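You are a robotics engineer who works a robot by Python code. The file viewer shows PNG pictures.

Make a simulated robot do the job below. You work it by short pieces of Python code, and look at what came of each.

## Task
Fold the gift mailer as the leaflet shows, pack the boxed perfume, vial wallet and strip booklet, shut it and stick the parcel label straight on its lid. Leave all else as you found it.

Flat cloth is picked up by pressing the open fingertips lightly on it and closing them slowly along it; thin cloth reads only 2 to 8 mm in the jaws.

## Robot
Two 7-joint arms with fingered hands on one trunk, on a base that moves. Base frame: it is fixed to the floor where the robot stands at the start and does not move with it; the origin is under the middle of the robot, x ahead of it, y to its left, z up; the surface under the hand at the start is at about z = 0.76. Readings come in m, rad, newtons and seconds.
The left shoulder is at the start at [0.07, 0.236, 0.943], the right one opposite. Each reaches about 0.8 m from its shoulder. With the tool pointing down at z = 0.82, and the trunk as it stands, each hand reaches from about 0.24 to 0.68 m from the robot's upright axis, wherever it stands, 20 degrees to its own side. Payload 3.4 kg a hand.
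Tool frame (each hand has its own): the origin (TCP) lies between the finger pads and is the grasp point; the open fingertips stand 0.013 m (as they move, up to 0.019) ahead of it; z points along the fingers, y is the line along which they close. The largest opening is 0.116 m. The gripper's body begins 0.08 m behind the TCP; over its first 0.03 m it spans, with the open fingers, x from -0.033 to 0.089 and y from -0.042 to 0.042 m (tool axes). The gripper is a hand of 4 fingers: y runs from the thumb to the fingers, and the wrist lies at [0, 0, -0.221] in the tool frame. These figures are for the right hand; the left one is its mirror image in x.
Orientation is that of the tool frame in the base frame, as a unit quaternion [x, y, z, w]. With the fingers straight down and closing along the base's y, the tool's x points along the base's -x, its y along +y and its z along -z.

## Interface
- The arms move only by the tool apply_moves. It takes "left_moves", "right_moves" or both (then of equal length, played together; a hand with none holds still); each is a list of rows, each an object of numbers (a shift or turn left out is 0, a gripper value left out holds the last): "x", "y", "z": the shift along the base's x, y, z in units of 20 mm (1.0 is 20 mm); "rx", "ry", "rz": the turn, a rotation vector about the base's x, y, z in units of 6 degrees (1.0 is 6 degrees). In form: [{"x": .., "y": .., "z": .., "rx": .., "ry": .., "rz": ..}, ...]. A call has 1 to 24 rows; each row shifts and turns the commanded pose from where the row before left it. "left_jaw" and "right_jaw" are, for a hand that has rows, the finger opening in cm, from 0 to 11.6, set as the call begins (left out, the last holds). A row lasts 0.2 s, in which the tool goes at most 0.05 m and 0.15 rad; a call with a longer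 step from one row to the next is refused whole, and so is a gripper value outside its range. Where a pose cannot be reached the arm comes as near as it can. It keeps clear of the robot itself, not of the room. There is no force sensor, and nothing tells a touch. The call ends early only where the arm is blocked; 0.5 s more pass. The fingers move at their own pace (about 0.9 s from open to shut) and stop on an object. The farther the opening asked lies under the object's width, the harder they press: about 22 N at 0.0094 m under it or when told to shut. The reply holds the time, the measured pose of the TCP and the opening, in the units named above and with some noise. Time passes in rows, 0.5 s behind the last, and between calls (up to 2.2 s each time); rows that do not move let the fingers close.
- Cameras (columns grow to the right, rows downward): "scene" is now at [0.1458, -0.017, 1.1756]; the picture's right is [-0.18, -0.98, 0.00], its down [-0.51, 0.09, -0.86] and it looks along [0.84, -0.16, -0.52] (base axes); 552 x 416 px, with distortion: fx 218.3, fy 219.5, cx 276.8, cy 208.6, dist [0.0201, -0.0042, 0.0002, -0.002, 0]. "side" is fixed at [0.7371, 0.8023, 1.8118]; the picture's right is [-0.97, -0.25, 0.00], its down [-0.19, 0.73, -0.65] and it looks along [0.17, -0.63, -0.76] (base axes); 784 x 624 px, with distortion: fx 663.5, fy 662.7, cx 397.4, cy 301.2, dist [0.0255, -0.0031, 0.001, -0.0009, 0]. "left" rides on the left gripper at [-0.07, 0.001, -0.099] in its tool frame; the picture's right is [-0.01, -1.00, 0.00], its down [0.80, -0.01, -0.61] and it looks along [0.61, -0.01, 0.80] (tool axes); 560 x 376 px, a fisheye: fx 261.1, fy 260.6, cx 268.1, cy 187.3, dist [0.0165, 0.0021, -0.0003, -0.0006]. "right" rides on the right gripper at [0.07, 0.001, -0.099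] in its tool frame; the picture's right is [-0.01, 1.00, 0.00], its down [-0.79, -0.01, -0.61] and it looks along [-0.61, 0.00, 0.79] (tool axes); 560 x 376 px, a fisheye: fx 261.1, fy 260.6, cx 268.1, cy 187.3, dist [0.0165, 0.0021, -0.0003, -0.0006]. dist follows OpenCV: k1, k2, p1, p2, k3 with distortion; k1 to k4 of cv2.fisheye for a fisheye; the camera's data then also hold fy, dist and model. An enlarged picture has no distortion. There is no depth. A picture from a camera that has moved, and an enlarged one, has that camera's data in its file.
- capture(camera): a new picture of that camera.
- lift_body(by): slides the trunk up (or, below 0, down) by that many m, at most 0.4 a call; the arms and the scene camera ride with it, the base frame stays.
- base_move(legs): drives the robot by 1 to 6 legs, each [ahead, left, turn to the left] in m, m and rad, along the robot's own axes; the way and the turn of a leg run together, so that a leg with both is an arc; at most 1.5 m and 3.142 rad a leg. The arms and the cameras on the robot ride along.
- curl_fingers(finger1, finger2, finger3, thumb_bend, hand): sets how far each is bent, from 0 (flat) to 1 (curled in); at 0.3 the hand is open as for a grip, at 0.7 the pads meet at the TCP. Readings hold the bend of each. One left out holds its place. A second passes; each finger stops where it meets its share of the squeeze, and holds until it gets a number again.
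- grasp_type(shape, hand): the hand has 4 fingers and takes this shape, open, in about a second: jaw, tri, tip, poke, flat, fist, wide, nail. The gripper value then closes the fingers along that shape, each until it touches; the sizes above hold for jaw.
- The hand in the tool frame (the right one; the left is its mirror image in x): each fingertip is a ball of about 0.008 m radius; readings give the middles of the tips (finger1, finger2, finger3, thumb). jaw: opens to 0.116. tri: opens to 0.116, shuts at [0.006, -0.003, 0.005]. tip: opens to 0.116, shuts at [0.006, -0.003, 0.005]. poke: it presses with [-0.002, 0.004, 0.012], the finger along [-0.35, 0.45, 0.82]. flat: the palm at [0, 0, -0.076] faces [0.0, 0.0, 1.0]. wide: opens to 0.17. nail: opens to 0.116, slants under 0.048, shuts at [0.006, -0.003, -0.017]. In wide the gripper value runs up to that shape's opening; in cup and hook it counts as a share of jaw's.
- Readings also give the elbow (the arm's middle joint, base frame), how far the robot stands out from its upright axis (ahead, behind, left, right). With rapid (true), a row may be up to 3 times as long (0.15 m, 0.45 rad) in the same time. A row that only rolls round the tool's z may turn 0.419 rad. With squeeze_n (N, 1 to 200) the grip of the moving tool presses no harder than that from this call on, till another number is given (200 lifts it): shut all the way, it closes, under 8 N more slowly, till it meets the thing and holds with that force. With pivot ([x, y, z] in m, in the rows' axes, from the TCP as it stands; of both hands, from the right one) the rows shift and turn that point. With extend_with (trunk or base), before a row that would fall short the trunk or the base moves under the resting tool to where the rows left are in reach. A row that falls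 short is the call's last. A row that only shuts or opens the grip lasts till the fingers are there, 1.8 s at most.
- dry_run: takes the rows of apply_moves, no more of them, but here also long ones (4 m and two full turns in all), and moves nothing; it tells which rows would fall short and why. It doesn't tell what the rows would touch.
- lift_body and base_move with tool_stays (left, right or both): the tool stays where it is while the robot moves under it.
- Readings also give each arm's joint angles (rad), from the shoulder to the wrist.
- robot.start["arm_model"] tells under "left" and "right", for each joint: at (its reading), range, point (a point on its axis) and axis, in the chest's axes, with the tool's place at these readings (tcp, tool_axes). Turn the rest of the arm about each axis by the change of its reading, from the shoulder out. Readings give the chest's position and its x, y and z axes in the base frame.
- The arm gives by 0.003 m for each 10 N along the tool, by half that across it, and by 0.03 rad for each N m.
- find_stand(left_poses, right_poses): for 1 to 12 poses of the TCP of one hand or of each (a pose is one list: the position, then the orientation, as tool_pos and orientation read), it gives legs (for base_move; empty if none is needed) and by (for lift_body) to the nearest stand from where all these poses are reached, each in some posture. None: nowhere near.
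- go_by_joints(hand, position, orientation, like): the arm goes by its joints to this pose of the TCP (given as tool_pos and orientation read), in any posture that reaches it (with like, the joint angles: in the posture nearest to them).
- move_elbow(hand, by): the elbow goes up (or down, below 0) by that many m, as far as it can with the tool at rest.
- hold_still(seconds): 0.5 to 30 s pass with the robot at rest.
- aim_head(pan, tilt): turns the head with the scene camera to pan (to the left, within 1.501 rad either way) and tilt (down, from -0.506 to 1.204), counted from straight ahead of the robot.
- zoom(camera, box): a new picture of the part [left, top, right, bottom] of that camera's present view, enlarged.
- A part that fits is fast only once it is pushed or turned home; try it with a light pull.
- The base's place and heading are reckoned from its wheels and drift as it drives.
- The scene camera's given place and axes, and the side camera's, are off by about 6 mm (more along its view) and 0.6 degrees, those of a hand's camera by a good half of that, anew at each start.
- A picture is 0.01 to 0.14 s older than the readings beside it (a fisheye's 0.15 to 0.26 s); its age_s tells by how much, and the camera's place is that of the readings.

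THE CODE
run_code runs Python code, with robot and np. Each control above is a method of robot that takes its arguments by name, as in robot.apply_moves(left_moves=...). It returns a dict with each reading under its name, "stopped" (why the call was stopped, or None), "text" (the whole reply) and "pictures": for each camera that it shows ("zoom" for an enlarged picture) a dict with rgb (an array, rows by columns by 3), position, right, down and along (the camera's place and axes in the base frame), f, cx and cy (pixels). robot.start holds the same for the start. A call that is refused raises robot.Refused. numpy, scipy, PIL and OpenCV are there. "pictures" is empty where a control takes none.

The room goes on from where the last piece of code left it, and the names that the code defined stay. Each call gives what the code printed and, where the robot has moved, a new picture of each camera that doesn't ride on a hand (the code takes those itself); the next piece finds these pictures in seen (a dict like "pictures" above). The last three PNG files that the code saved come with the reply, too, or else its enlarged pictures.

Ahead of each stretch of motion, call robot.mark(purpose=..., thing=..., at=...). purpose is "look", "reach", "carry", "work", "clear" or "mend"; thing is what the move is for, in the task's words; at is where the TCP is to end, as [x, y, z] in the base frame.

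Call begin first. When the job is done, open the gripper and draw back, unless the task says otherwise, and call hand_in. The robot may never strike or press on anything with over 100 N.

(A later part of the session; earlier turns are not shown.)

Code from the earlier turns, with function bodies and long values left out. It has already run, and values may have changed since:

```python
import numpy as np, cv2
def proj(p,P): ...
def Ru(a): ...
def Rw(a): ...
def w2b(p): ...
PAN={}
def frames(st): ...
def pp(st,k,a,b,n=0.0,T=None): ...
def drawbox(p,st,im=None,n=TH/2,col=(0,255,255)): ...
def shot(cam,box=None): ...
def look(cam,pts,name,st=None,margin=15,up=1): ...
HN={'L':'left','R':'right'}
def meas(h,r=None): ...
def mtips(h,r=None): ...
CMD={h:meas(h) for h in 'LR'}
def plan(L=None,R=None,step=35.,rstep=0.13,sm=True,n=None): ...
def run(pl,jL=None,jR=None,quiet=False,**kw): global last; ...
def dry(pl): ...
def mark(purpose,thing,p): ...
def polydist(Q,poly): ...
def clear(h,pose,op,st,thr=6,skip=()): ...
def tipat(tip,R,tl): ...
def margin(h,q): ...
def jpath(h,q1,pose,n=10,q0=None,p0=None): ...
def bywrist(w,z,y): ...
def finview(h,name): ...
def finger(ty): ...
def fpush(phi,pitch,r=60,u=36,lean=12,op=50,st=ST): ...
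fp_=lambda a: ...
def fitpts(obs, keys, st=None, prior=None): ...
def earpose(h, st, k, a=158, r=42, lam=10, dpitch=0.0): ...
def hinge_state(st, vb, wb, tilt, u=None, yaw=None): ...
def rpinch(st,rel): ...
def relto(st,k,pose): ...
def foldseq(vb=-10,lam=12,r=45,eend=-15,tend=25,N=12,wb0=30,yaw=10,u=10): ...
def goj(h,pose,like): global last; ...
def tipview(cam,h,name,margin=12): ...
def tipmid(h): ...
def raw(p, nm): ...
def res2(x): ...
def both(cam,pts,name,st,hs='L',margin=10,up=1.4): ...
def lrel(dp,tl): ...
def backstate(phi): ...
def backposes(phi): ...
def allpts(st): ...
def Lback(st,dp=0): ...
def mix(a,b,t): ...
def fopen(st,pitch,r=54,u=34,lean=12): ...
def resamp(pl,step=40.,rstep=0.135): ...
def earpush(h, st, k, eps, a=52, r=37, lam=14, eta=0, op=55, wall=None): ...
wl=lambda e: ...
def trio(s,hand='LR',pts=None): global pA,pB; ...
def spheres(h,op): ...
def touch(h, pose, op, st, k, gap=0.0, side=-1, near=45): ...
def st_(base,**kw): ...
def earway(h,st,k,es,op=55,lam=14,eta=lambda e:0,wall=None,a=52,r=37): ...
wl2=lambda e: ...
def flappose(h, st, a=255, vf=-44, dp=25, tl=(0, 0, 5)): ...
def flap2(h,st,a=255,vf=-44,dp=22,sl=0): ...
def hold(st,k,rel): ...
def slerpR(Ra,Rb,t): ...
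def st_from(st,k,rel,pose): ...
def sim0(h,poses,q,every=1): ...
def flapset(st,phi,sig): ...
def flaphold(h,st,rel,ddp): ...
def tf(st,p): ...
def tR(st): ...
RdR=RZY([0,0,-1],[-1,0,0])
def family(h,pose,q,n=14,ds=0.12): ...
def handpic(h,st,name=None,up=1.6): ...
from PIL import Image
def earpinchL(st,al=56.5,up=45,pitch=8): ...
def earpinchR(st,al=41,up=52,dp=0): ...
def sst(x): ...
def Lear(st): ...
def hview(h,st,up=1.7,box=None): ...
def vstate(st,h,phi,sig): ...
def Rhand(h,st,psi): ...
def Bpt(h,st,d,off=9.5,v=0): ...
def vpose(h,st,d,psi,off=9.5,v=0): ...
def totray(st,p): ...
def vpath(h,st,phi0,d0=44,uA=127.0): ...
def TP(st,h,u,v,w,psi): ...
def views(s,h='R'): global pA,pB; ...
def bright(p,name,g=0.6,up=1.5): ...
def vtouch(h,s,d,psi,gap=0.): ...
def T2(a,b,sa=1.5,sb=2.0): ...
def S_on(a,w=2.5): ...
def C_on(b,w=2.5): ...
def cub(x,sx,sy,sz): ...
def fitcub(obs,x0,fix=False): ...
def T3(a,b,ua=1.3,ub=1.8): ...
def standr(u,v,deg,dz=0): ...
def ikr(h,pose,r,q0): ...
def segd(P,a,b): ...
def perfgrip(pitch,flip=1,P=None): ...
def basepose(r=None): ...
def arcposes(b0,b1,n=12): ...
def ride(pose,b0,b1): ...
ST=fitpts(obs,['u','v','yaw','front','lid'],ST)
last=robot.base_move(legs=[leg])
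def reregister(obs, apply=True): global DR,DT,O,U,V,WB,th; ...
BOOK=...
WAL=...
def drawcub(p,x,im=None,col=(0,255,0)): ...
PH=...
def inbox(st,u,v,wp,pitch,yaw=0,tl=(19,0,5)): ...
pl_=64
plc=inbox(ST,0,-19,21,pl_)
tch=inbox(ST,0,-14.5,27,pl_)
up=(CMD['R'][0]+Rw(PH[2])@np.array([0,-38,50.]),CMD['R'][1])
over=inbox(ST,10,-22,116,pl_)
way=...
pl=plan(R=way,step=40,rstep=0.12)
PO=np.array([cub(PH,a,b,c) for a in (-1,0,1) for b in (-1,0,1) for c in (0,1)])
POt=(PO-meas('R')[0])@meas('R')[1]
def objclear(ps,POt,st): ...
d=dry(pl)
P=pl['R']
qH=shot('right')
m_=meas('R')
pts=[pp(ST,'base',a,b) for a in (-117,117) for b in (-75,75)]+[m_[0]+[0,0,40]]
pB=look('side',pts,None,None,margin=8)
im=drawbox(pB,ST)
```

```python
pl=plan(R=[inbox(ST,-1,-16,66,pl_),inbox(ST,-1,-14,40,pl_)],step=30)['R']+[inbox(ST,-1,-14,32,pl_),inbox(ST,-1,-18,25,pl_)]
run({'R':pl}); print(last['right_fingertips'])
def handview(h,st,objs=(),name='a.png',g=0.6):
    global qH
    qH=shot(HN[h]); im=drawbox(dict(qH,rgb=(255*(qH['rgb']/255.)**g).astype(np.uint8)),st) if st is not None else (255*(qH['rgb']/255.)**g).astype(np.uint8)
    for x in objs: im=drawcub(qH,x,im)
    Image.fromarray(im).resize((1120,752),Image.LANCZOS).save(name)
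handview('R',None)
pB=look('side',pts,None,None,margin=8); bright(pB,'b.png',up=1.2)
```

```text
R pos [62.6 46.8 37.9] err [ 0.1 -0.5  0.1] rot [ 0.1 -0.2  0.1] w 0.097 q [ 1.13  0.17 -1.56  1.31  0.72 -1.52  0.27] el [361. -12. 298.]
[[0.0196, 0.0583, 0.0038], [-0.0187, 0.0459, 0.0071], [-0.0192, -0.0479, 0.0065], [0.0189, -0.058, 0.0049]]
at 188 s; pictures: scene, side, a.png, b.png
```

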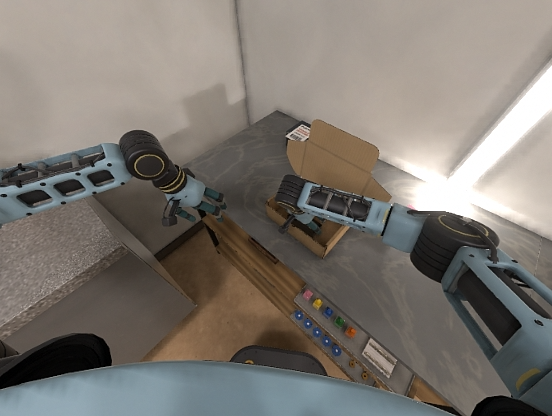

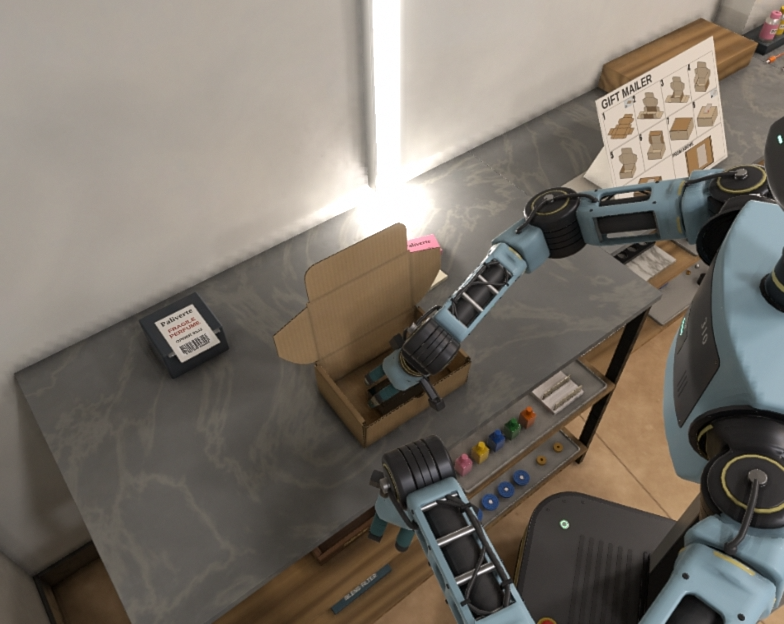

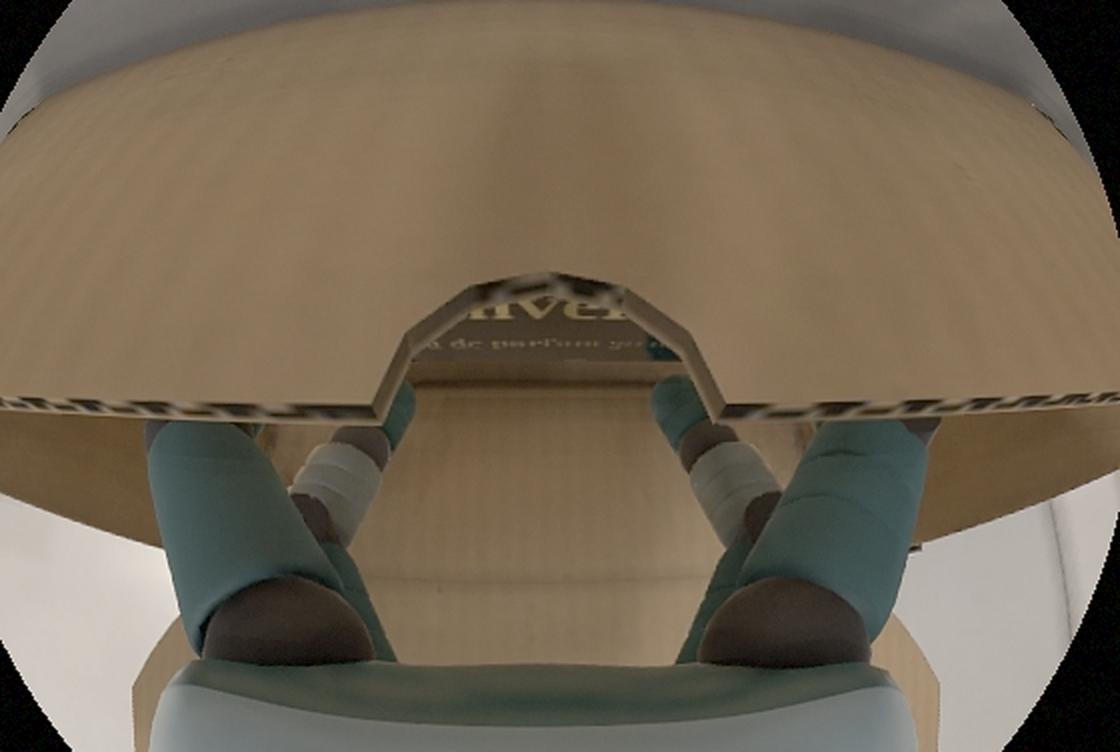

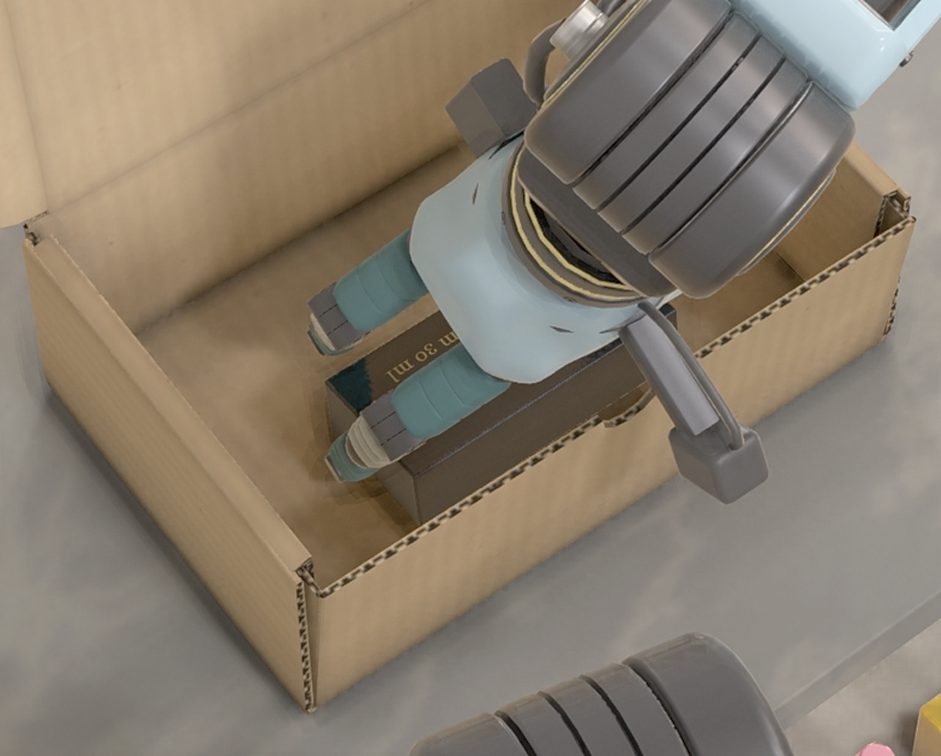

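```python
def topgrip(x,w,tilt=3,rot=0): 
    return tipat(np.array([x[0],x[1],w]),Rw(x[2]+rot)@Ru(tilt)@RdR,(0,0,5))
gW=topgrip(WAL,15); preW=(gW[0]+[2,-6,50],gW[1])
c=CMD['R']
way=[(c[0]+[0,-2,12],c[1]),(c[0]+[6,-8,84],c[1]),(np.array([230,40,135.]),slerpR(c[1],gW[1],0.4)),(np.array([365,110,120.]),slerpR(c[1],gW[1],0.8)),(np.array([340,260,85.]),gW[1]),preW]
pl=plan(R=way,step=42,rstep=0.12); pl['R']=[(c[0]+[0,0,1],c[1])]+pl['R']
for ps in pl['R']: print(ps[0].round(),clear('R',ps,116,ST,thr=20))
d=dry({'R':pl['R']+[(gW[0]+[1,-3,25],gW[1]),gW]}); ok='every row' in d['text']
if ok:
    mark('reach','vial wallet',gW[0]); run(pl,jR=11.6)
    handview('R',None,[WAL,BOOK])
    pts2=[pp(ST,'base',a,b) for a in (-117,117) for b in (-75,75)]+[np.array([380,330,0]),np.array([330,190,0])]
    pA=look('scene',pts2,'b.png',ST,margin=6,up=2.0)
```

```text
[62. 47. 39.] {'base': (12.5, 'tip'), 'table': (18.0, 'tip')}
[65. 43. 78.] {}
[ 82.  40. 111.] {}
[119.  40. 125.] {'spR': (19.8, 'tip')}
[159.  40. 129.] {}
[199.  43. 131.] {}
[239.  52. 131.] {}
[277.  65. 130.] {}
[312.  83. 126.] {}
[340. 111. 120.] {}
[353. 147. 111.] {}
[352. 186. 102.] {}
[346. 225.  93.] {}
[338. 263.  83.] {}
[327. 299.  70.] {}
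dry 17 every row is in reach
right fingertips at the last pose, as now bent (base frame): [[1.005, -0.178, 0.771], [1.015, -0.217, 0.77], [0.939, -0.269, 0.77], [0.908, -0.244, 0.77]]
R pos [327.4 299.6  70. ] err [-0.   0.2  0. ] rot [-0.1 -0.1  0. ] w 0.1158 q [ 1.19  0.72 -1.24  0.83  1.26 -1.4  -0.55] el [497.  37. 340.]
at 193 s; pictures: scene, side, a.png, b.png
```

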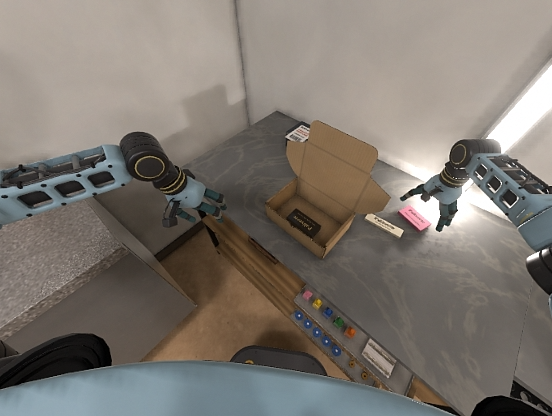

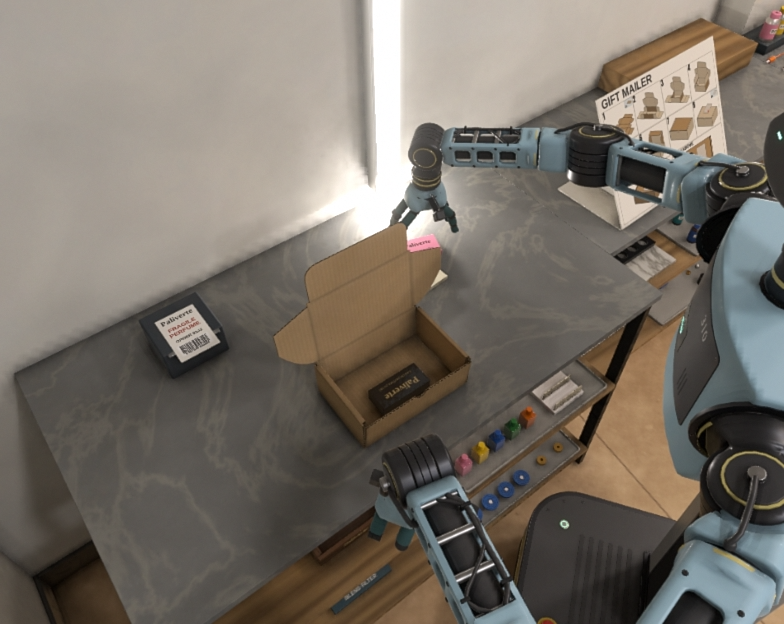

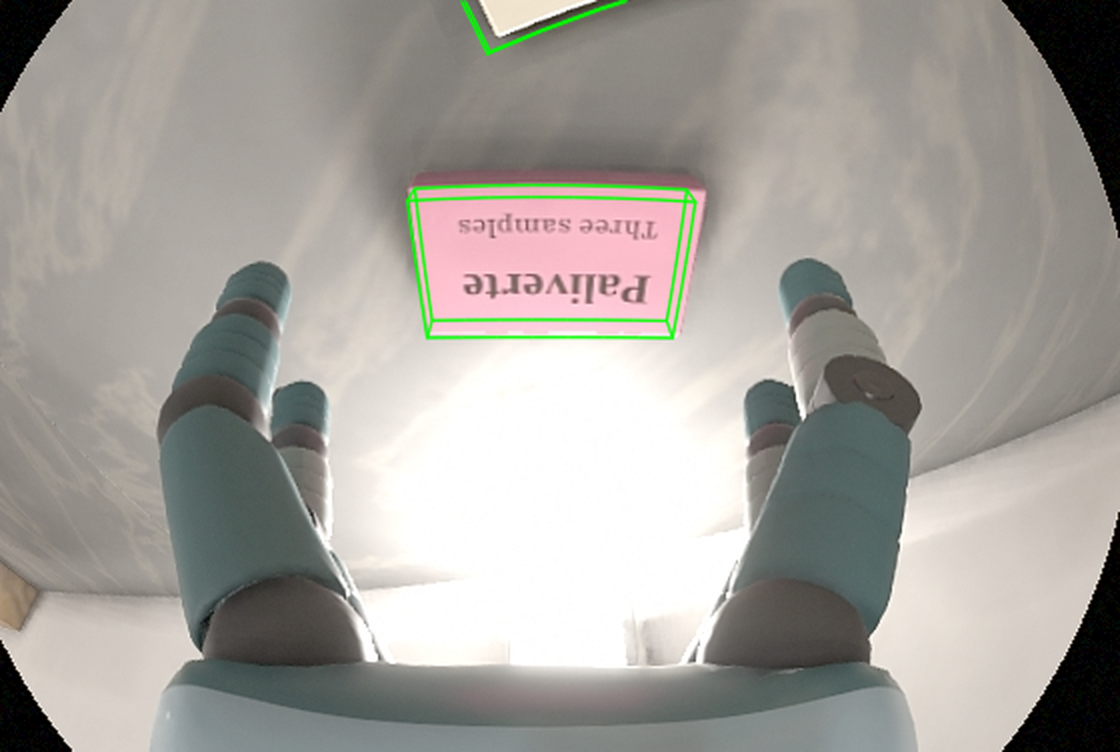

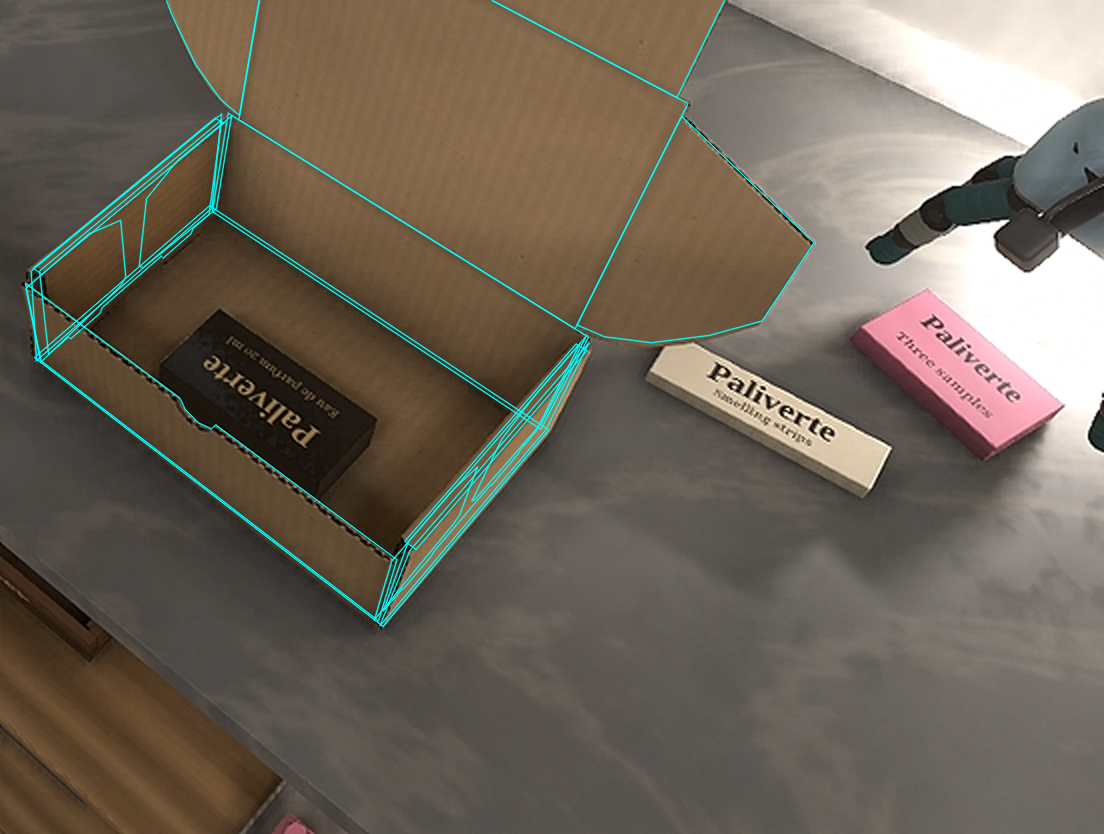

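```python
WAL=fitcub([(qH,2,(406,188),(1,-1,1)),(qH,2,(707,190),(-1,-1,1)),(qH,2,(424,335),(1,1,1)),(qH,2,(682,335),(-1,1,1)),(qH,2,(414,174),(1,-1,0)),(qH,2,(697,175),(-1,-1,0)),
  (pA,1,(927,289),(-1,1,1)),(pA,1,(859,327),(-1,-1,1)),(pA,1,(997,448),(1,-1,1)),(pA,1,(1064,405),(1,1,1)),(pA,1,(850,341),(-1,-1,0)),(pA,1,(986,461),(1,-1,0))],WAL)
BOOK=fitcub([(pA,1,(647,369),(-1,-1,1)),(pA,1,(871,486),(1,-1,1)),(pA,1,(893,447),(1,1,1)),(pA,1,(865,497),(1,-1,0)),(pA,1,(646,380),(-1,-1,0)),(qH,2,(498,37),(1,1,1))],BOOK)
PIN=fitcub([(pA,1,(220,309),(-1,1,1)),(pA,1,(377,417),(1,1,1)),(pA,1,(160,362),(-1,-1,1))],[63,30,0,105,49.7,28.4],fix=True); print('perfume in tray',totray(ST,[PIN[0],PIN[1],0]).round(1))
WH=fitcub([(qH,2,(406,188),(1,-1,1)),(qH,2,(707,190),(-1,-1,1)),(qH,2,(424,335),(1,1,1)),(qH,2,(682,335),(-1,1,1))],WAL,fix=True)
```

```text
[324.2 302.2 -17.8  91.3  54.1  15. ] [-0.8  1.7 -2.   1.3  0.1  0.1 -2.  -0.  -0.2  1.3 -2.7  1.2 -1.6 -1.3 -1.1 -1.  -0.5  0.4  0.3  0.  -2.8  0.1 -2.6  1.4]
[260.6 210.1   5.5 120.2  28.1  10.8] [ 1.4  0.   0.7 -0.1 -1.6  0.5 -1.2 -0.4 -1.5  0.2 -1.8  2. ]
[ 63.2  29.7  -0.2 104.9  49.7  28.4] [-0.2 -0.9  0.4  0.5 -0.2  0.4]
perfume in tray [ -0.2 -20.7   0. ]
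[322.6 301.4 -18.1  91.4  54.2  15.1] [ 0.2  0.5 -0.6  0.6  1.  -0.9 -0.7 -0.6]
at 193 s; pictures: none, as the robot has not moved
```

```python
WG=(WAL+WH)/2
gW=topgrip(WG,14.2,tilt=4)
run(plan(R=[(gW[0]+[0,-2,22],gW[1]),gW],step=20),jR=10.8); print(mtips('R').round(1))
run({'R':[CMD['R']]},jR=7.6); print(last['right_fingertips'])
m_=meas('R'); WO=np.array([cub(WG,a,b,c) for a in (-1,0,1) for b in (-1,0,1) for c in (0,1)]); WOt=(WO-m_[0])@m_[1]
def inb(u,v,w,tilt,yaw=0): return tipat(tf(ST,[u,v,w]),tR(ST)@Rw(yaw)@Ru(tilt)@RdR,(0,0,5))
plc=inb(0,38,20.5,10)
c=CMD['R']
way=[(c[0]+[3,-4,45],c[1]),(np.array([350,190,100.]),slerpR(c[1],plc[1],0.25)),(np.array([330,70,128.]),slerpR(c[1],plc[1],0.6)),(np.array([190,62,132.]),plc[1]),inb(12,26,122,10),inb(0,33,70,10),plc]
pl=plan(R=way,step=40,rstep=0.12)
for ps in pl['R']: print(ps[0].round(),clear('R',ps,92,ST,thr=20),objclear(ps,WOt,ST))
d=dry(pl); ok='every row' in d['text']
handview('R',None,[WG])
```

```text
R pos [324.8 299.8  18.6] err [ 1.5 -1.7 -0.6] rot [-0.   0.2  0. ] w 0.1083 q [ 1.12  0.61 -1.24  0.66  1.24 -1.28 -0.6 ] el [471.  33. 323.]
[[260.2 301.9  12.8]
 [271.8 337.3  15.2]
 [389.9 298.6  15.1]
 [377.8 262.7  12.5]]
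R pos [324.9 299.9  18.6] err [ 1.6 -1.6 -0.6] rot [-0.   0.2  0. ] w 0.0827 q [ 1.12  0.61 -1.24  0.66  1.24 -1.28 -0.6 ] el [471.  33. 323.]
[[0.0184, 0.0497, 0.0052], [-0.0187, 0.0498, 0.0042], [-0.0188, -0.0472, 0.0038], [0.0193, -0.0477, 0.0051]]
[327. 293.  55.] {} {}
[334. 262.  75.] {} {}
[342. 227.  88.] {} {}
[345. 191.  98.] {} {}
[343. 154. 108.] {} {}
[338. 117. 117.] {} {}
[318.  86. 124.] {} {}
[285.  69. 129.] {} {}
[247.  65. 130.] {} {}
[209.  64. 131.] {} {}
[171.  65. 131.] {} {}
[133.  69. 129.] {} {}
[ 96.  73. 124.] {} {}
[ 70.  79. 101.] {} {}
[64. 84. 63.] {'back': (17.2, 'tip')} {'back': 14.0}
[64. 88. 25.] {'base': (3.1, 'nail'), 'back': (10.6, 'tip'), 'lid': (14.6, 'box'), 'table': (8.6, 'nail')} {'base': 1.1, 'back': 7.4}
dry 16 every row is in reach
right fingertips at the last pose, as now bent (base frame): [[0.973, 0.164, 0.773], [1.002, 0.141, 0.779], [0.942, 0.064, 0.779], [0.912, 0.087, 0.773]]
at 195 s; pictures: scene, side, a.png
```

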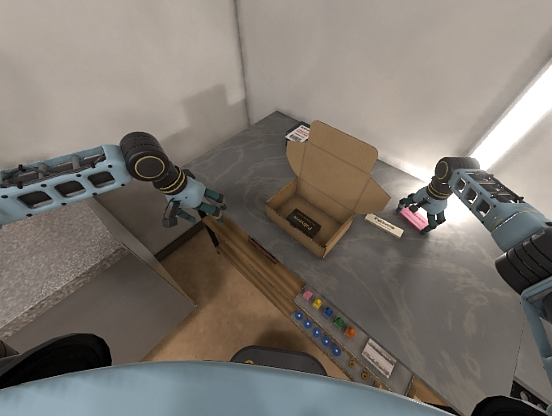

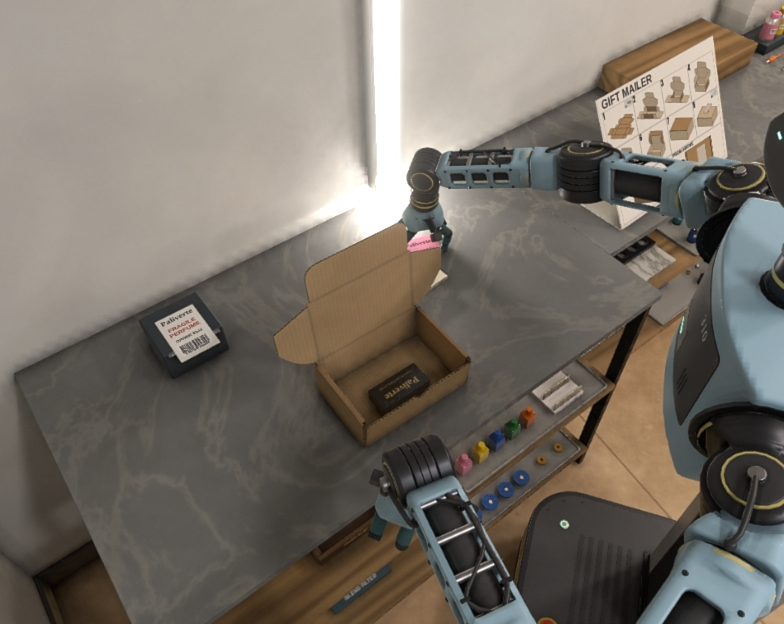

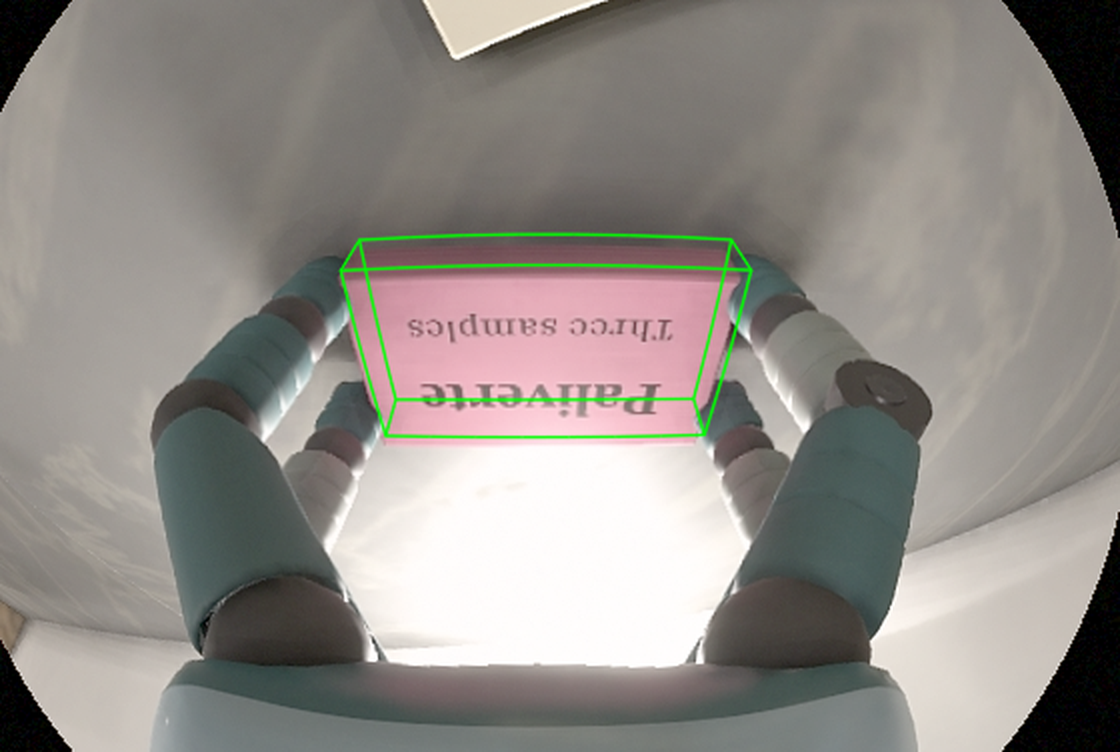

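```python
mark('carry','vial wallet',plc[0])
P=pl['R']; run({'R':P[:14]}); print(last['right_fingertips'])
m_=meas('R'); qH=shot('right'); im=drawbox(dict(qH,rgb=(255*(qH['rgb']/255.)**0.6).astype(np.uint8)),ST)
for c in proj(qH,w2b(m_[0]+WOt@m_[1].T)): cv2.circle(im,(int(round(c[0])),int(round(c[1]))),2,(0,255,0),1)
Image.fromarray(drawcub(qH,PIN,im)).resize((1120,752),Image.LANCZOS).save('a.png')
```

```text
R pos [69.7 78.6 97.5] err [ 0.2 -0.4 -3.1] rot [ 0.2 -0.1 -0.1] w 0.0824 q [ 1.23  0.25 -1.38  1.23  1.05 -1.56  0.  ] el [375.  13. 329.]
[[0.0184, 0.0497, 0.0052], [-0.0187, 0.0498, 0.0042], [-0.0188, -0.0472, 0.0038], [0.0193, -0.0477, 0.0051]]
at 199 s; pictures: scene, side, a.png
```

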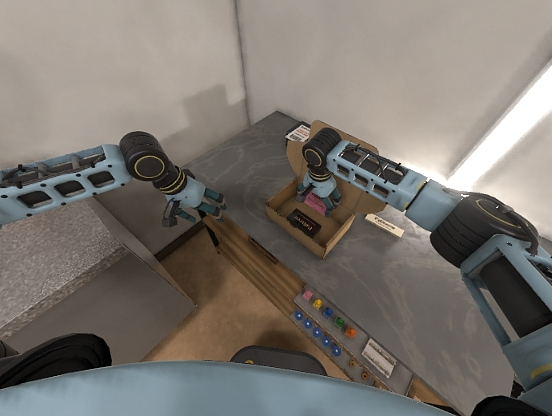

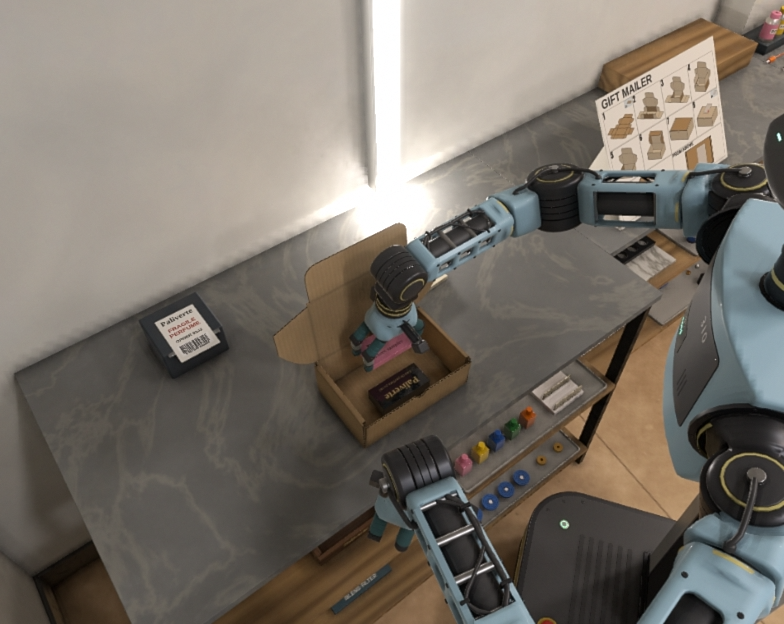

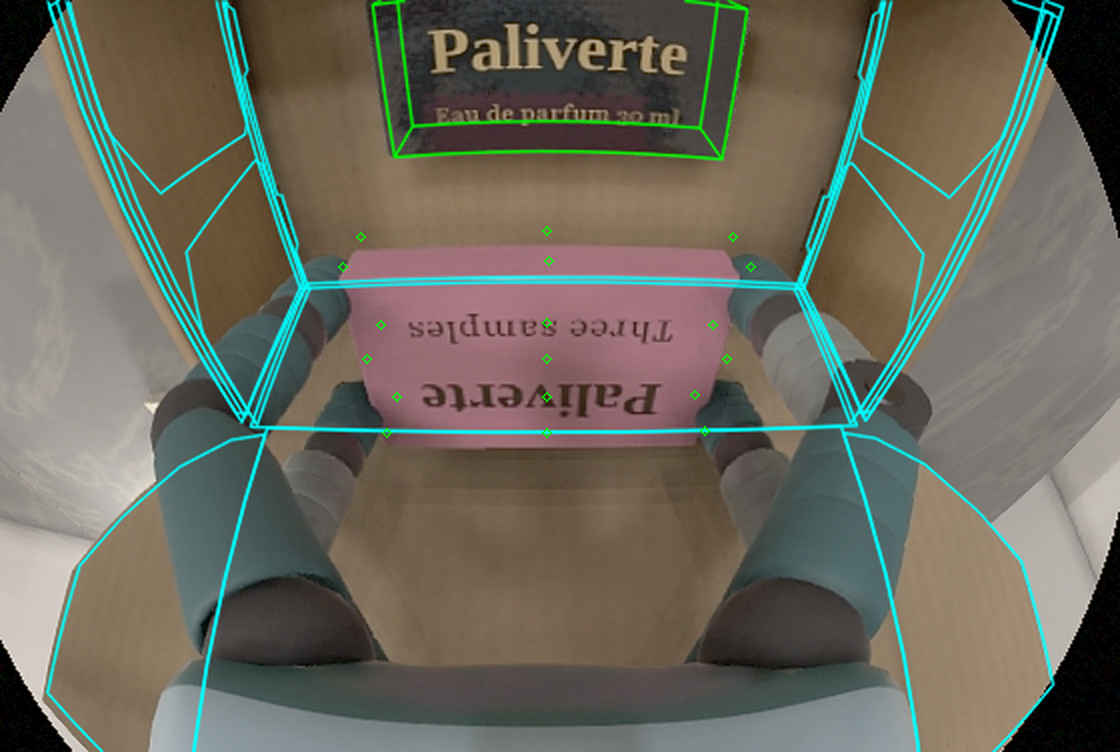

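```python
run(plan(R=[inb(0,32,55,10),inb(0,34.5,21.5,10)],step=26)); 
c=CMD['R']
gB=topgrip(BOOK,13.0,tilt=0,rot=-90); preB=(gB[0]+[8,2,50],gB[1])
way=[(c[0]+[0,-4,15],c[1]),(c[0]+[6,-16,95],c[1]),(np.array([220,45,135.]),slerpR(c[1],gB[1],0.25)),(np.array([352,95,125.]),slerpR(c[1],gB[1],0.55)),(np.array([335,205,95.]),slerpR(c[1],gB[1],0.92)),preB]
pl=plan(R=way,step=42,rstep=0.14); pl['R']=[(c[0]+[0,0,1],c[1])]+pl['R']
for i,ps in enumerate(pl['R']): print(ps[0].round(),clear('R',ps,104,ST,thr=20),clear('R',ps,48,ST,thr=20))
d=dry({'R':pl['R']+[(gB[0]+[2,1,25],gB[1]),gB]}); ok='every row' in d['text']
pB=look('side',pts,None,None,margin=8); bright(pB,'b.png',up=1.2)
```

```text
R pos [64.5 86.1 25. ] err [ 0.9  2.1 -1.4] rot [ 0.1 -0.1 -0.1] w 0.0827 q [ 1.13  0.17 -1.42  1.02  0.98 -1.4  -0.06] el [359. -13. 304.]
[64. 84. 27.] {'base': (5.6, 'nail'), 'back': (14.3, 'tip'), 'lid': (18.2, 'box'), 'table': (11.1, 'nail')} {'base': (3.9, 'nail'), 'back': (14.3, 'tip'), 'lid': (18.2, 'box'), 'table': (9.4, 'nail')}
[65. 77. 65.] {} {}
[ 74.  70. 102.] {} {}
[107.  63. 121.] {} {}
[145.  57. 128.] {} {}
[184.  53. 131.] {} {}
[223.  55. 132.] {} {}
[262.  62. 131.] {'wR': (16.7, 'tip')} {}
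[299.  75. 129.] {'wR': (19.4, 'fing')} {}
[326.  93. 125.] {} {}
[341. 114. 120.] {} {}
[345. 138. 113.] {} {}
[341. 165. 106.] {'wR': (13.5, 'cam')} {'wR': (13.5, 'cam')}
[331. 190.  97.] {'wR': (11.4, 'cam')} {'wR': (11.4, 'cam')}
[305. 208.  83.] {} {}
[269. 212.  68.] {} {}
dry 18 every row is in reach
right fingertips at the last pose, as now bent (base frame): [[0.984, -0.128, 0.768], [0.963, -0.16, 0.768], [0.881, -0.108, 0.768], [0.901, -0.076, 0.768]]
at 201 s; pictures: scene, side, b.png
```

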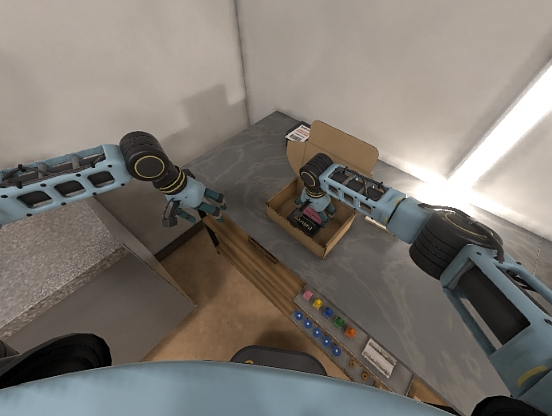

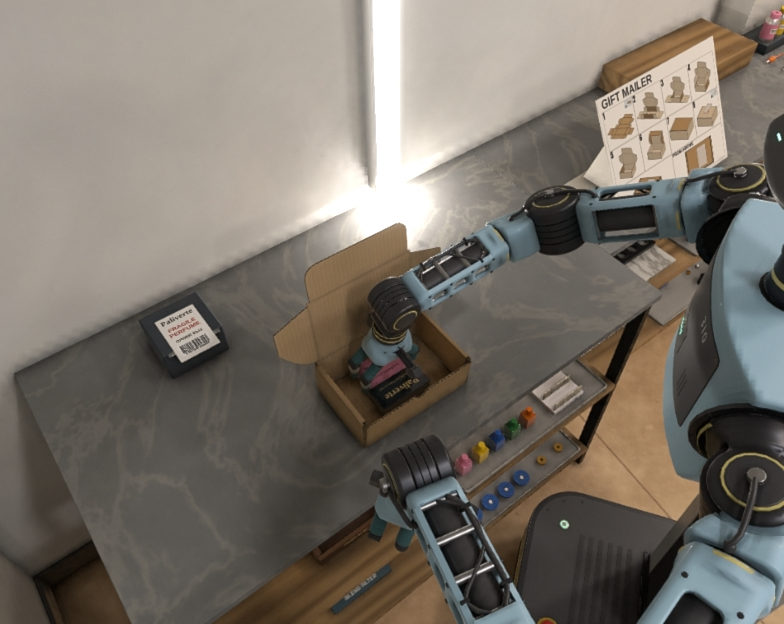

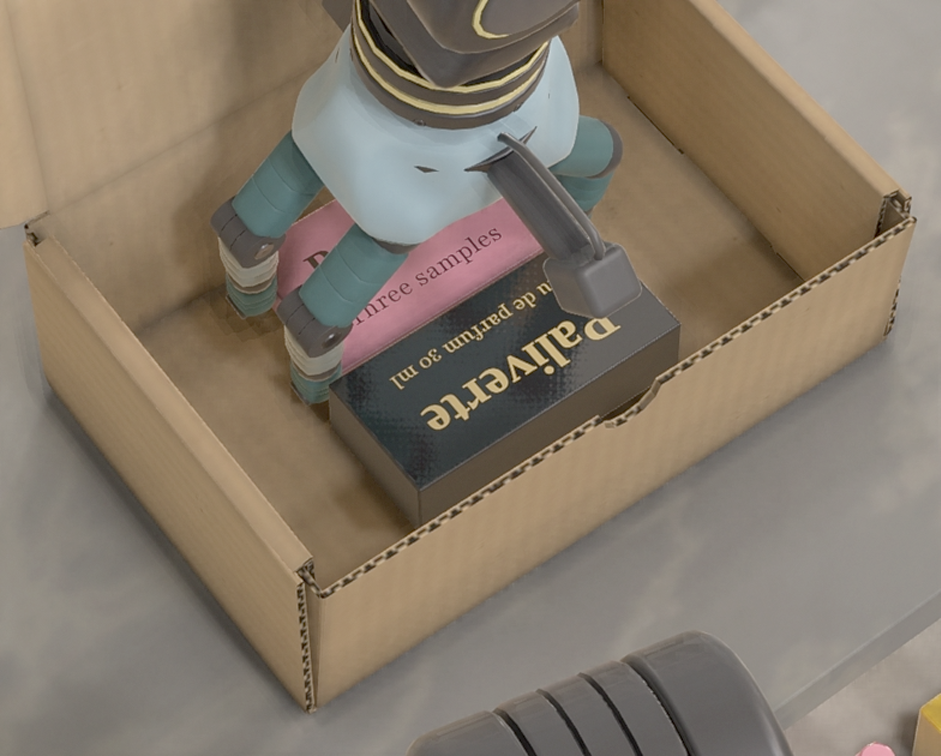

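```python
c=CMD['R']
gB=topgrip(BOOK,13.0,tilt=0,rot=90); preB=(gB[0]+[8,2,50],gB[1])
way=[(c[0]+[0,1,26],c[1]),(c[0]+[6,-16,98],slerpR(c[1],gB[1],0.05)),(np.array([215,42,135.]),slerpR(c[1],gB[1],0.3)),(np.array([338,85,122.]),slerpR(c[1],gB[1],0.62)),(np.array([325,200,92.]),slerpR(c[1],gB[1],0.95)),preB]
pl=plan(R=way,step=42,rstep=0.14); pl['R']=[(c[0]+[0,0,1],c[1])]+pl['R']
for i,ps in enumerate(pl['R']): print(ps[0].round(),clear('R',ps,100 if i<5 else 50,ST,thr=20))
d=dry({'R':pl['R']+[(gB[0]+[2,1,25],gB[1]),gB]}); ok='every row' in d['text']
if ok:
    mark('reach','strip booklet',gB[0]); P=pl['R']
    run({'R':P[:4]},jR=10.0,quiet=True); run({'R':P[4:]},jR=5.0)
    handview('R',None,[BOOK])
    pA=look('scene',pts2,'b.png',ST,margin=6,up=2.0)
```

```text
[64. 84. 27.] {'base': (5.4, 'nail'), 'back': (14.3, 'tip'), 'lid': (18.2, 'box'), 'table': (10.9, 'nail')}
[65. 81. 66.] {'back': (18.6, 'tip')}
[ 72.  72. 104.] {}
[104.  63. 124.] {}
[143.  55. 130.] {}
[183.  50. 132.] {}
[221.  51. 132.] {}
[256.  57. 130.] {}
[287.  67. 127.] {}
[311.  82. 123.] {}
[326. 101. 118.] {}
[332. 123. 112.] {}
[331. 151. 105.] {}
[324. 178.  96.] {}
[304. 203.  84.] {}
[269. 212.  68.] {}
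dry 18 every row is in reach
right fingertips at the last pose, as now bent (base frame): [[0.879, -0.107, 0.768], [0.9, -0.075, 0.768], [0.982, -0.127, 0.768], [0.962, -0.159, 0.768]]
R pos [271.  212.4  69.5] err [2.5 0.3 1.5] rot [-0.3 -0.1 -0. ] w 0.0501 q [ 1.22  0.8  -1.4   1.24  1.37 -1.41 -2.18] el [518.  37. 349.]
at 205 s; pictures: scene, side, a.png, b.png
```

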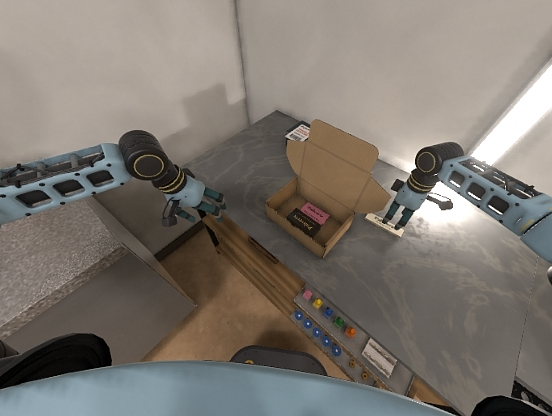

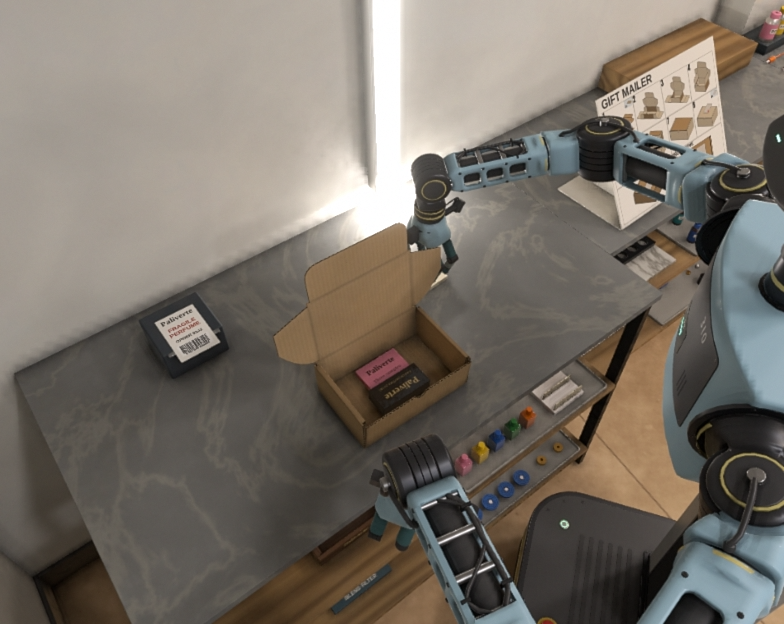

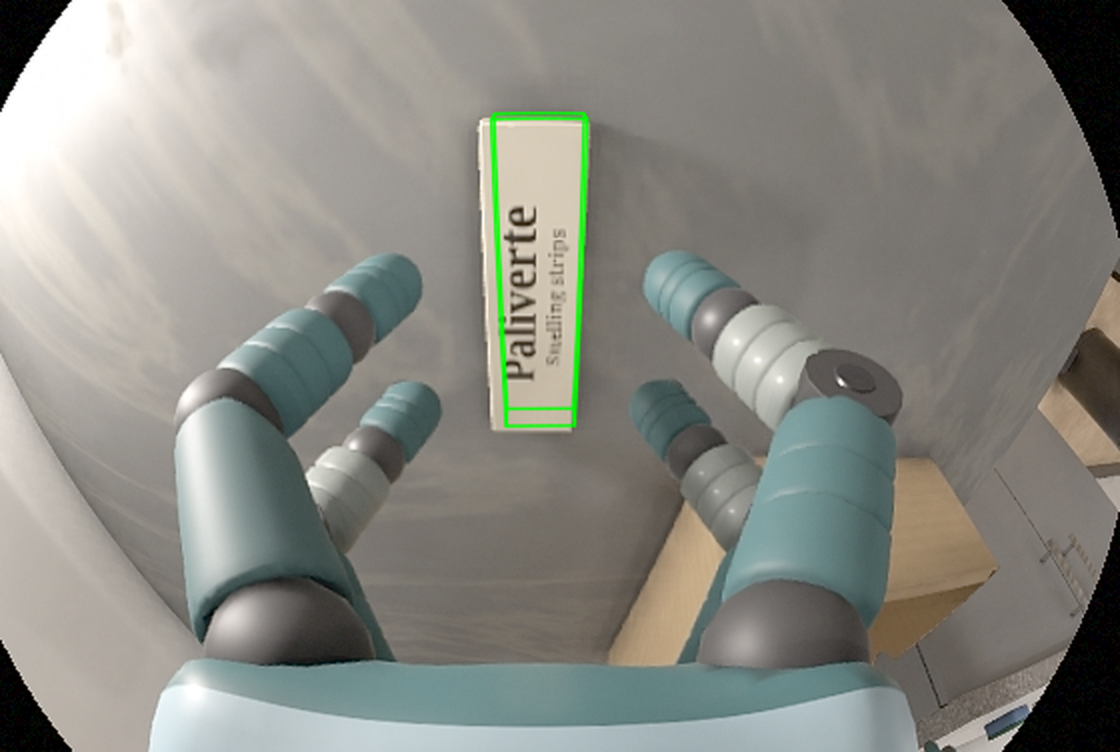

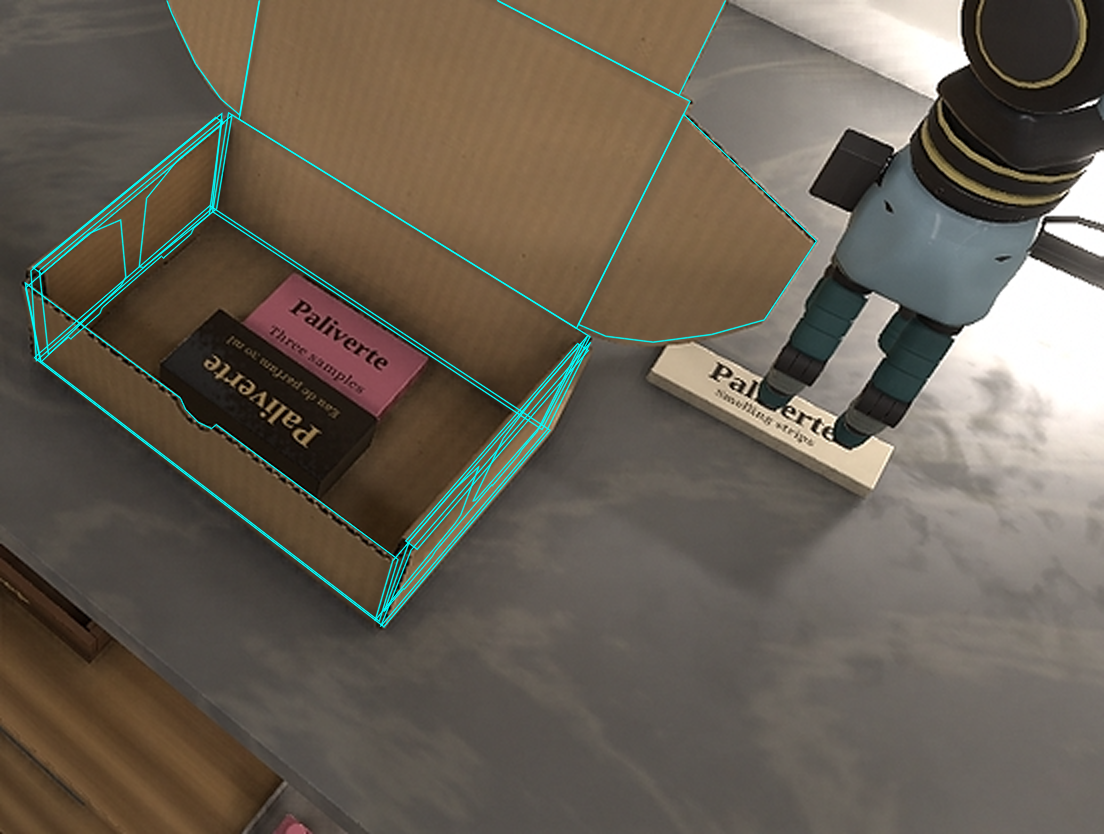

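```python
BH=fitcub([(qH,2,(481,124),(1,1,1)),(qH,2,(589,124),(1,-1,1)),(qH,2,(492,431),(-1,1,1)),(qH,2,(572,431),(-1,-1,1))],[260,211,5.5,120,32,10],fix=True)
gB=topgrip(BH,12.8,tilt=0,rot=90); gB=(gB[0]-[1.5,0,0],gB[1])
run(plan(R=[(gB[0]+[2,0,20],gB[1]),gB],step=19)); print(mtips('R').round(1))
run({'R':[CMD['R']]},jR=1.9); print(last['right_fingertips'])
m_=meas('R'); BO=np.array([cub(BH,a,b,c) for a in (-1,0,1) for b in (-1,1) for c in (0,1)]); BOt=(BO-m_[0])@m_[1]
c=CMD['R']; mark('carry','strip booklet',tf(ST,[0,-18,46]))
run({'R':[(c[0]+[1,0,9],c[1]),(c[0]+[10,0,26],c[1])]}); print(last['right_fingertips'])
m_=meas('R'); qH=shot('right'); im=qH['rgb'].copy()
for c in proj(qH,w2b(m_[0]+BOt@m_[1].T)): cv2.circle(im,(int(round(c[0])),int(round(c[1]))),2,(0,255,0),1)
Image.fromarray(im).resize((1120,752),Image.LANCZOS).save('a.png')
_=look('scene',[m_[0]+[-80,0,-30],m_[0]+[80,0,40]],'b.png',None,margin=8,up=1.5)
```

```text
[257.8 212.    4.5 120.2  32.1  10.1] [-0.1  0.6  0.   0.9  0.6 -1.1 -0.5 -0.9]
R pos [258.5 214.3  18.3] err [2.2 2.2 0.5] rot [ 0.   0.  -0.1] w 0.0501 q [ 1.14  0.7  -1.41  1.09  1.34 -1.31 -2.21] el [496.  35. 328.]
[[279.8 183.1  13.3]
 [242.8 179.7  13.2]
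 [237.4 245.8  13.8]
 [275.3 248.9  14.1]]
R pos [258.5 214.1  18.6] err [2.1 2.1 0.8] rot [ 0.   0.  -0.1] w 0.0284 q [ 1.14  0.7  -1.41  1.1   1.33 -1.31 -2.2 ] el [497.  35. 321.]
[[0.019, 0.0205, 0.0044], [-0.0185, 0.0207, 0.0043], [-0.019, -0.0211, 0.0041], [0.0188, -0.0204, 0.0036]]
R pos [268.3 214.4  44. ] err [1.9 2.4 0.2] rot [ 0.   0.1 -0. ] w 0.0284 q [ 1.17  0.76 -1.4   1.18  1.34 -1.36 -2.18] el [511.  38. 333.]
[[0.019, 0.0205, 0.0044], [-0.0185, 0.0207, 0.0043], [-0.019, -0.0211, 0.0041], [0.0188, -0.0204, 0.0036]]
at 209 s; pictures: scene, side, a.png, b.png
```

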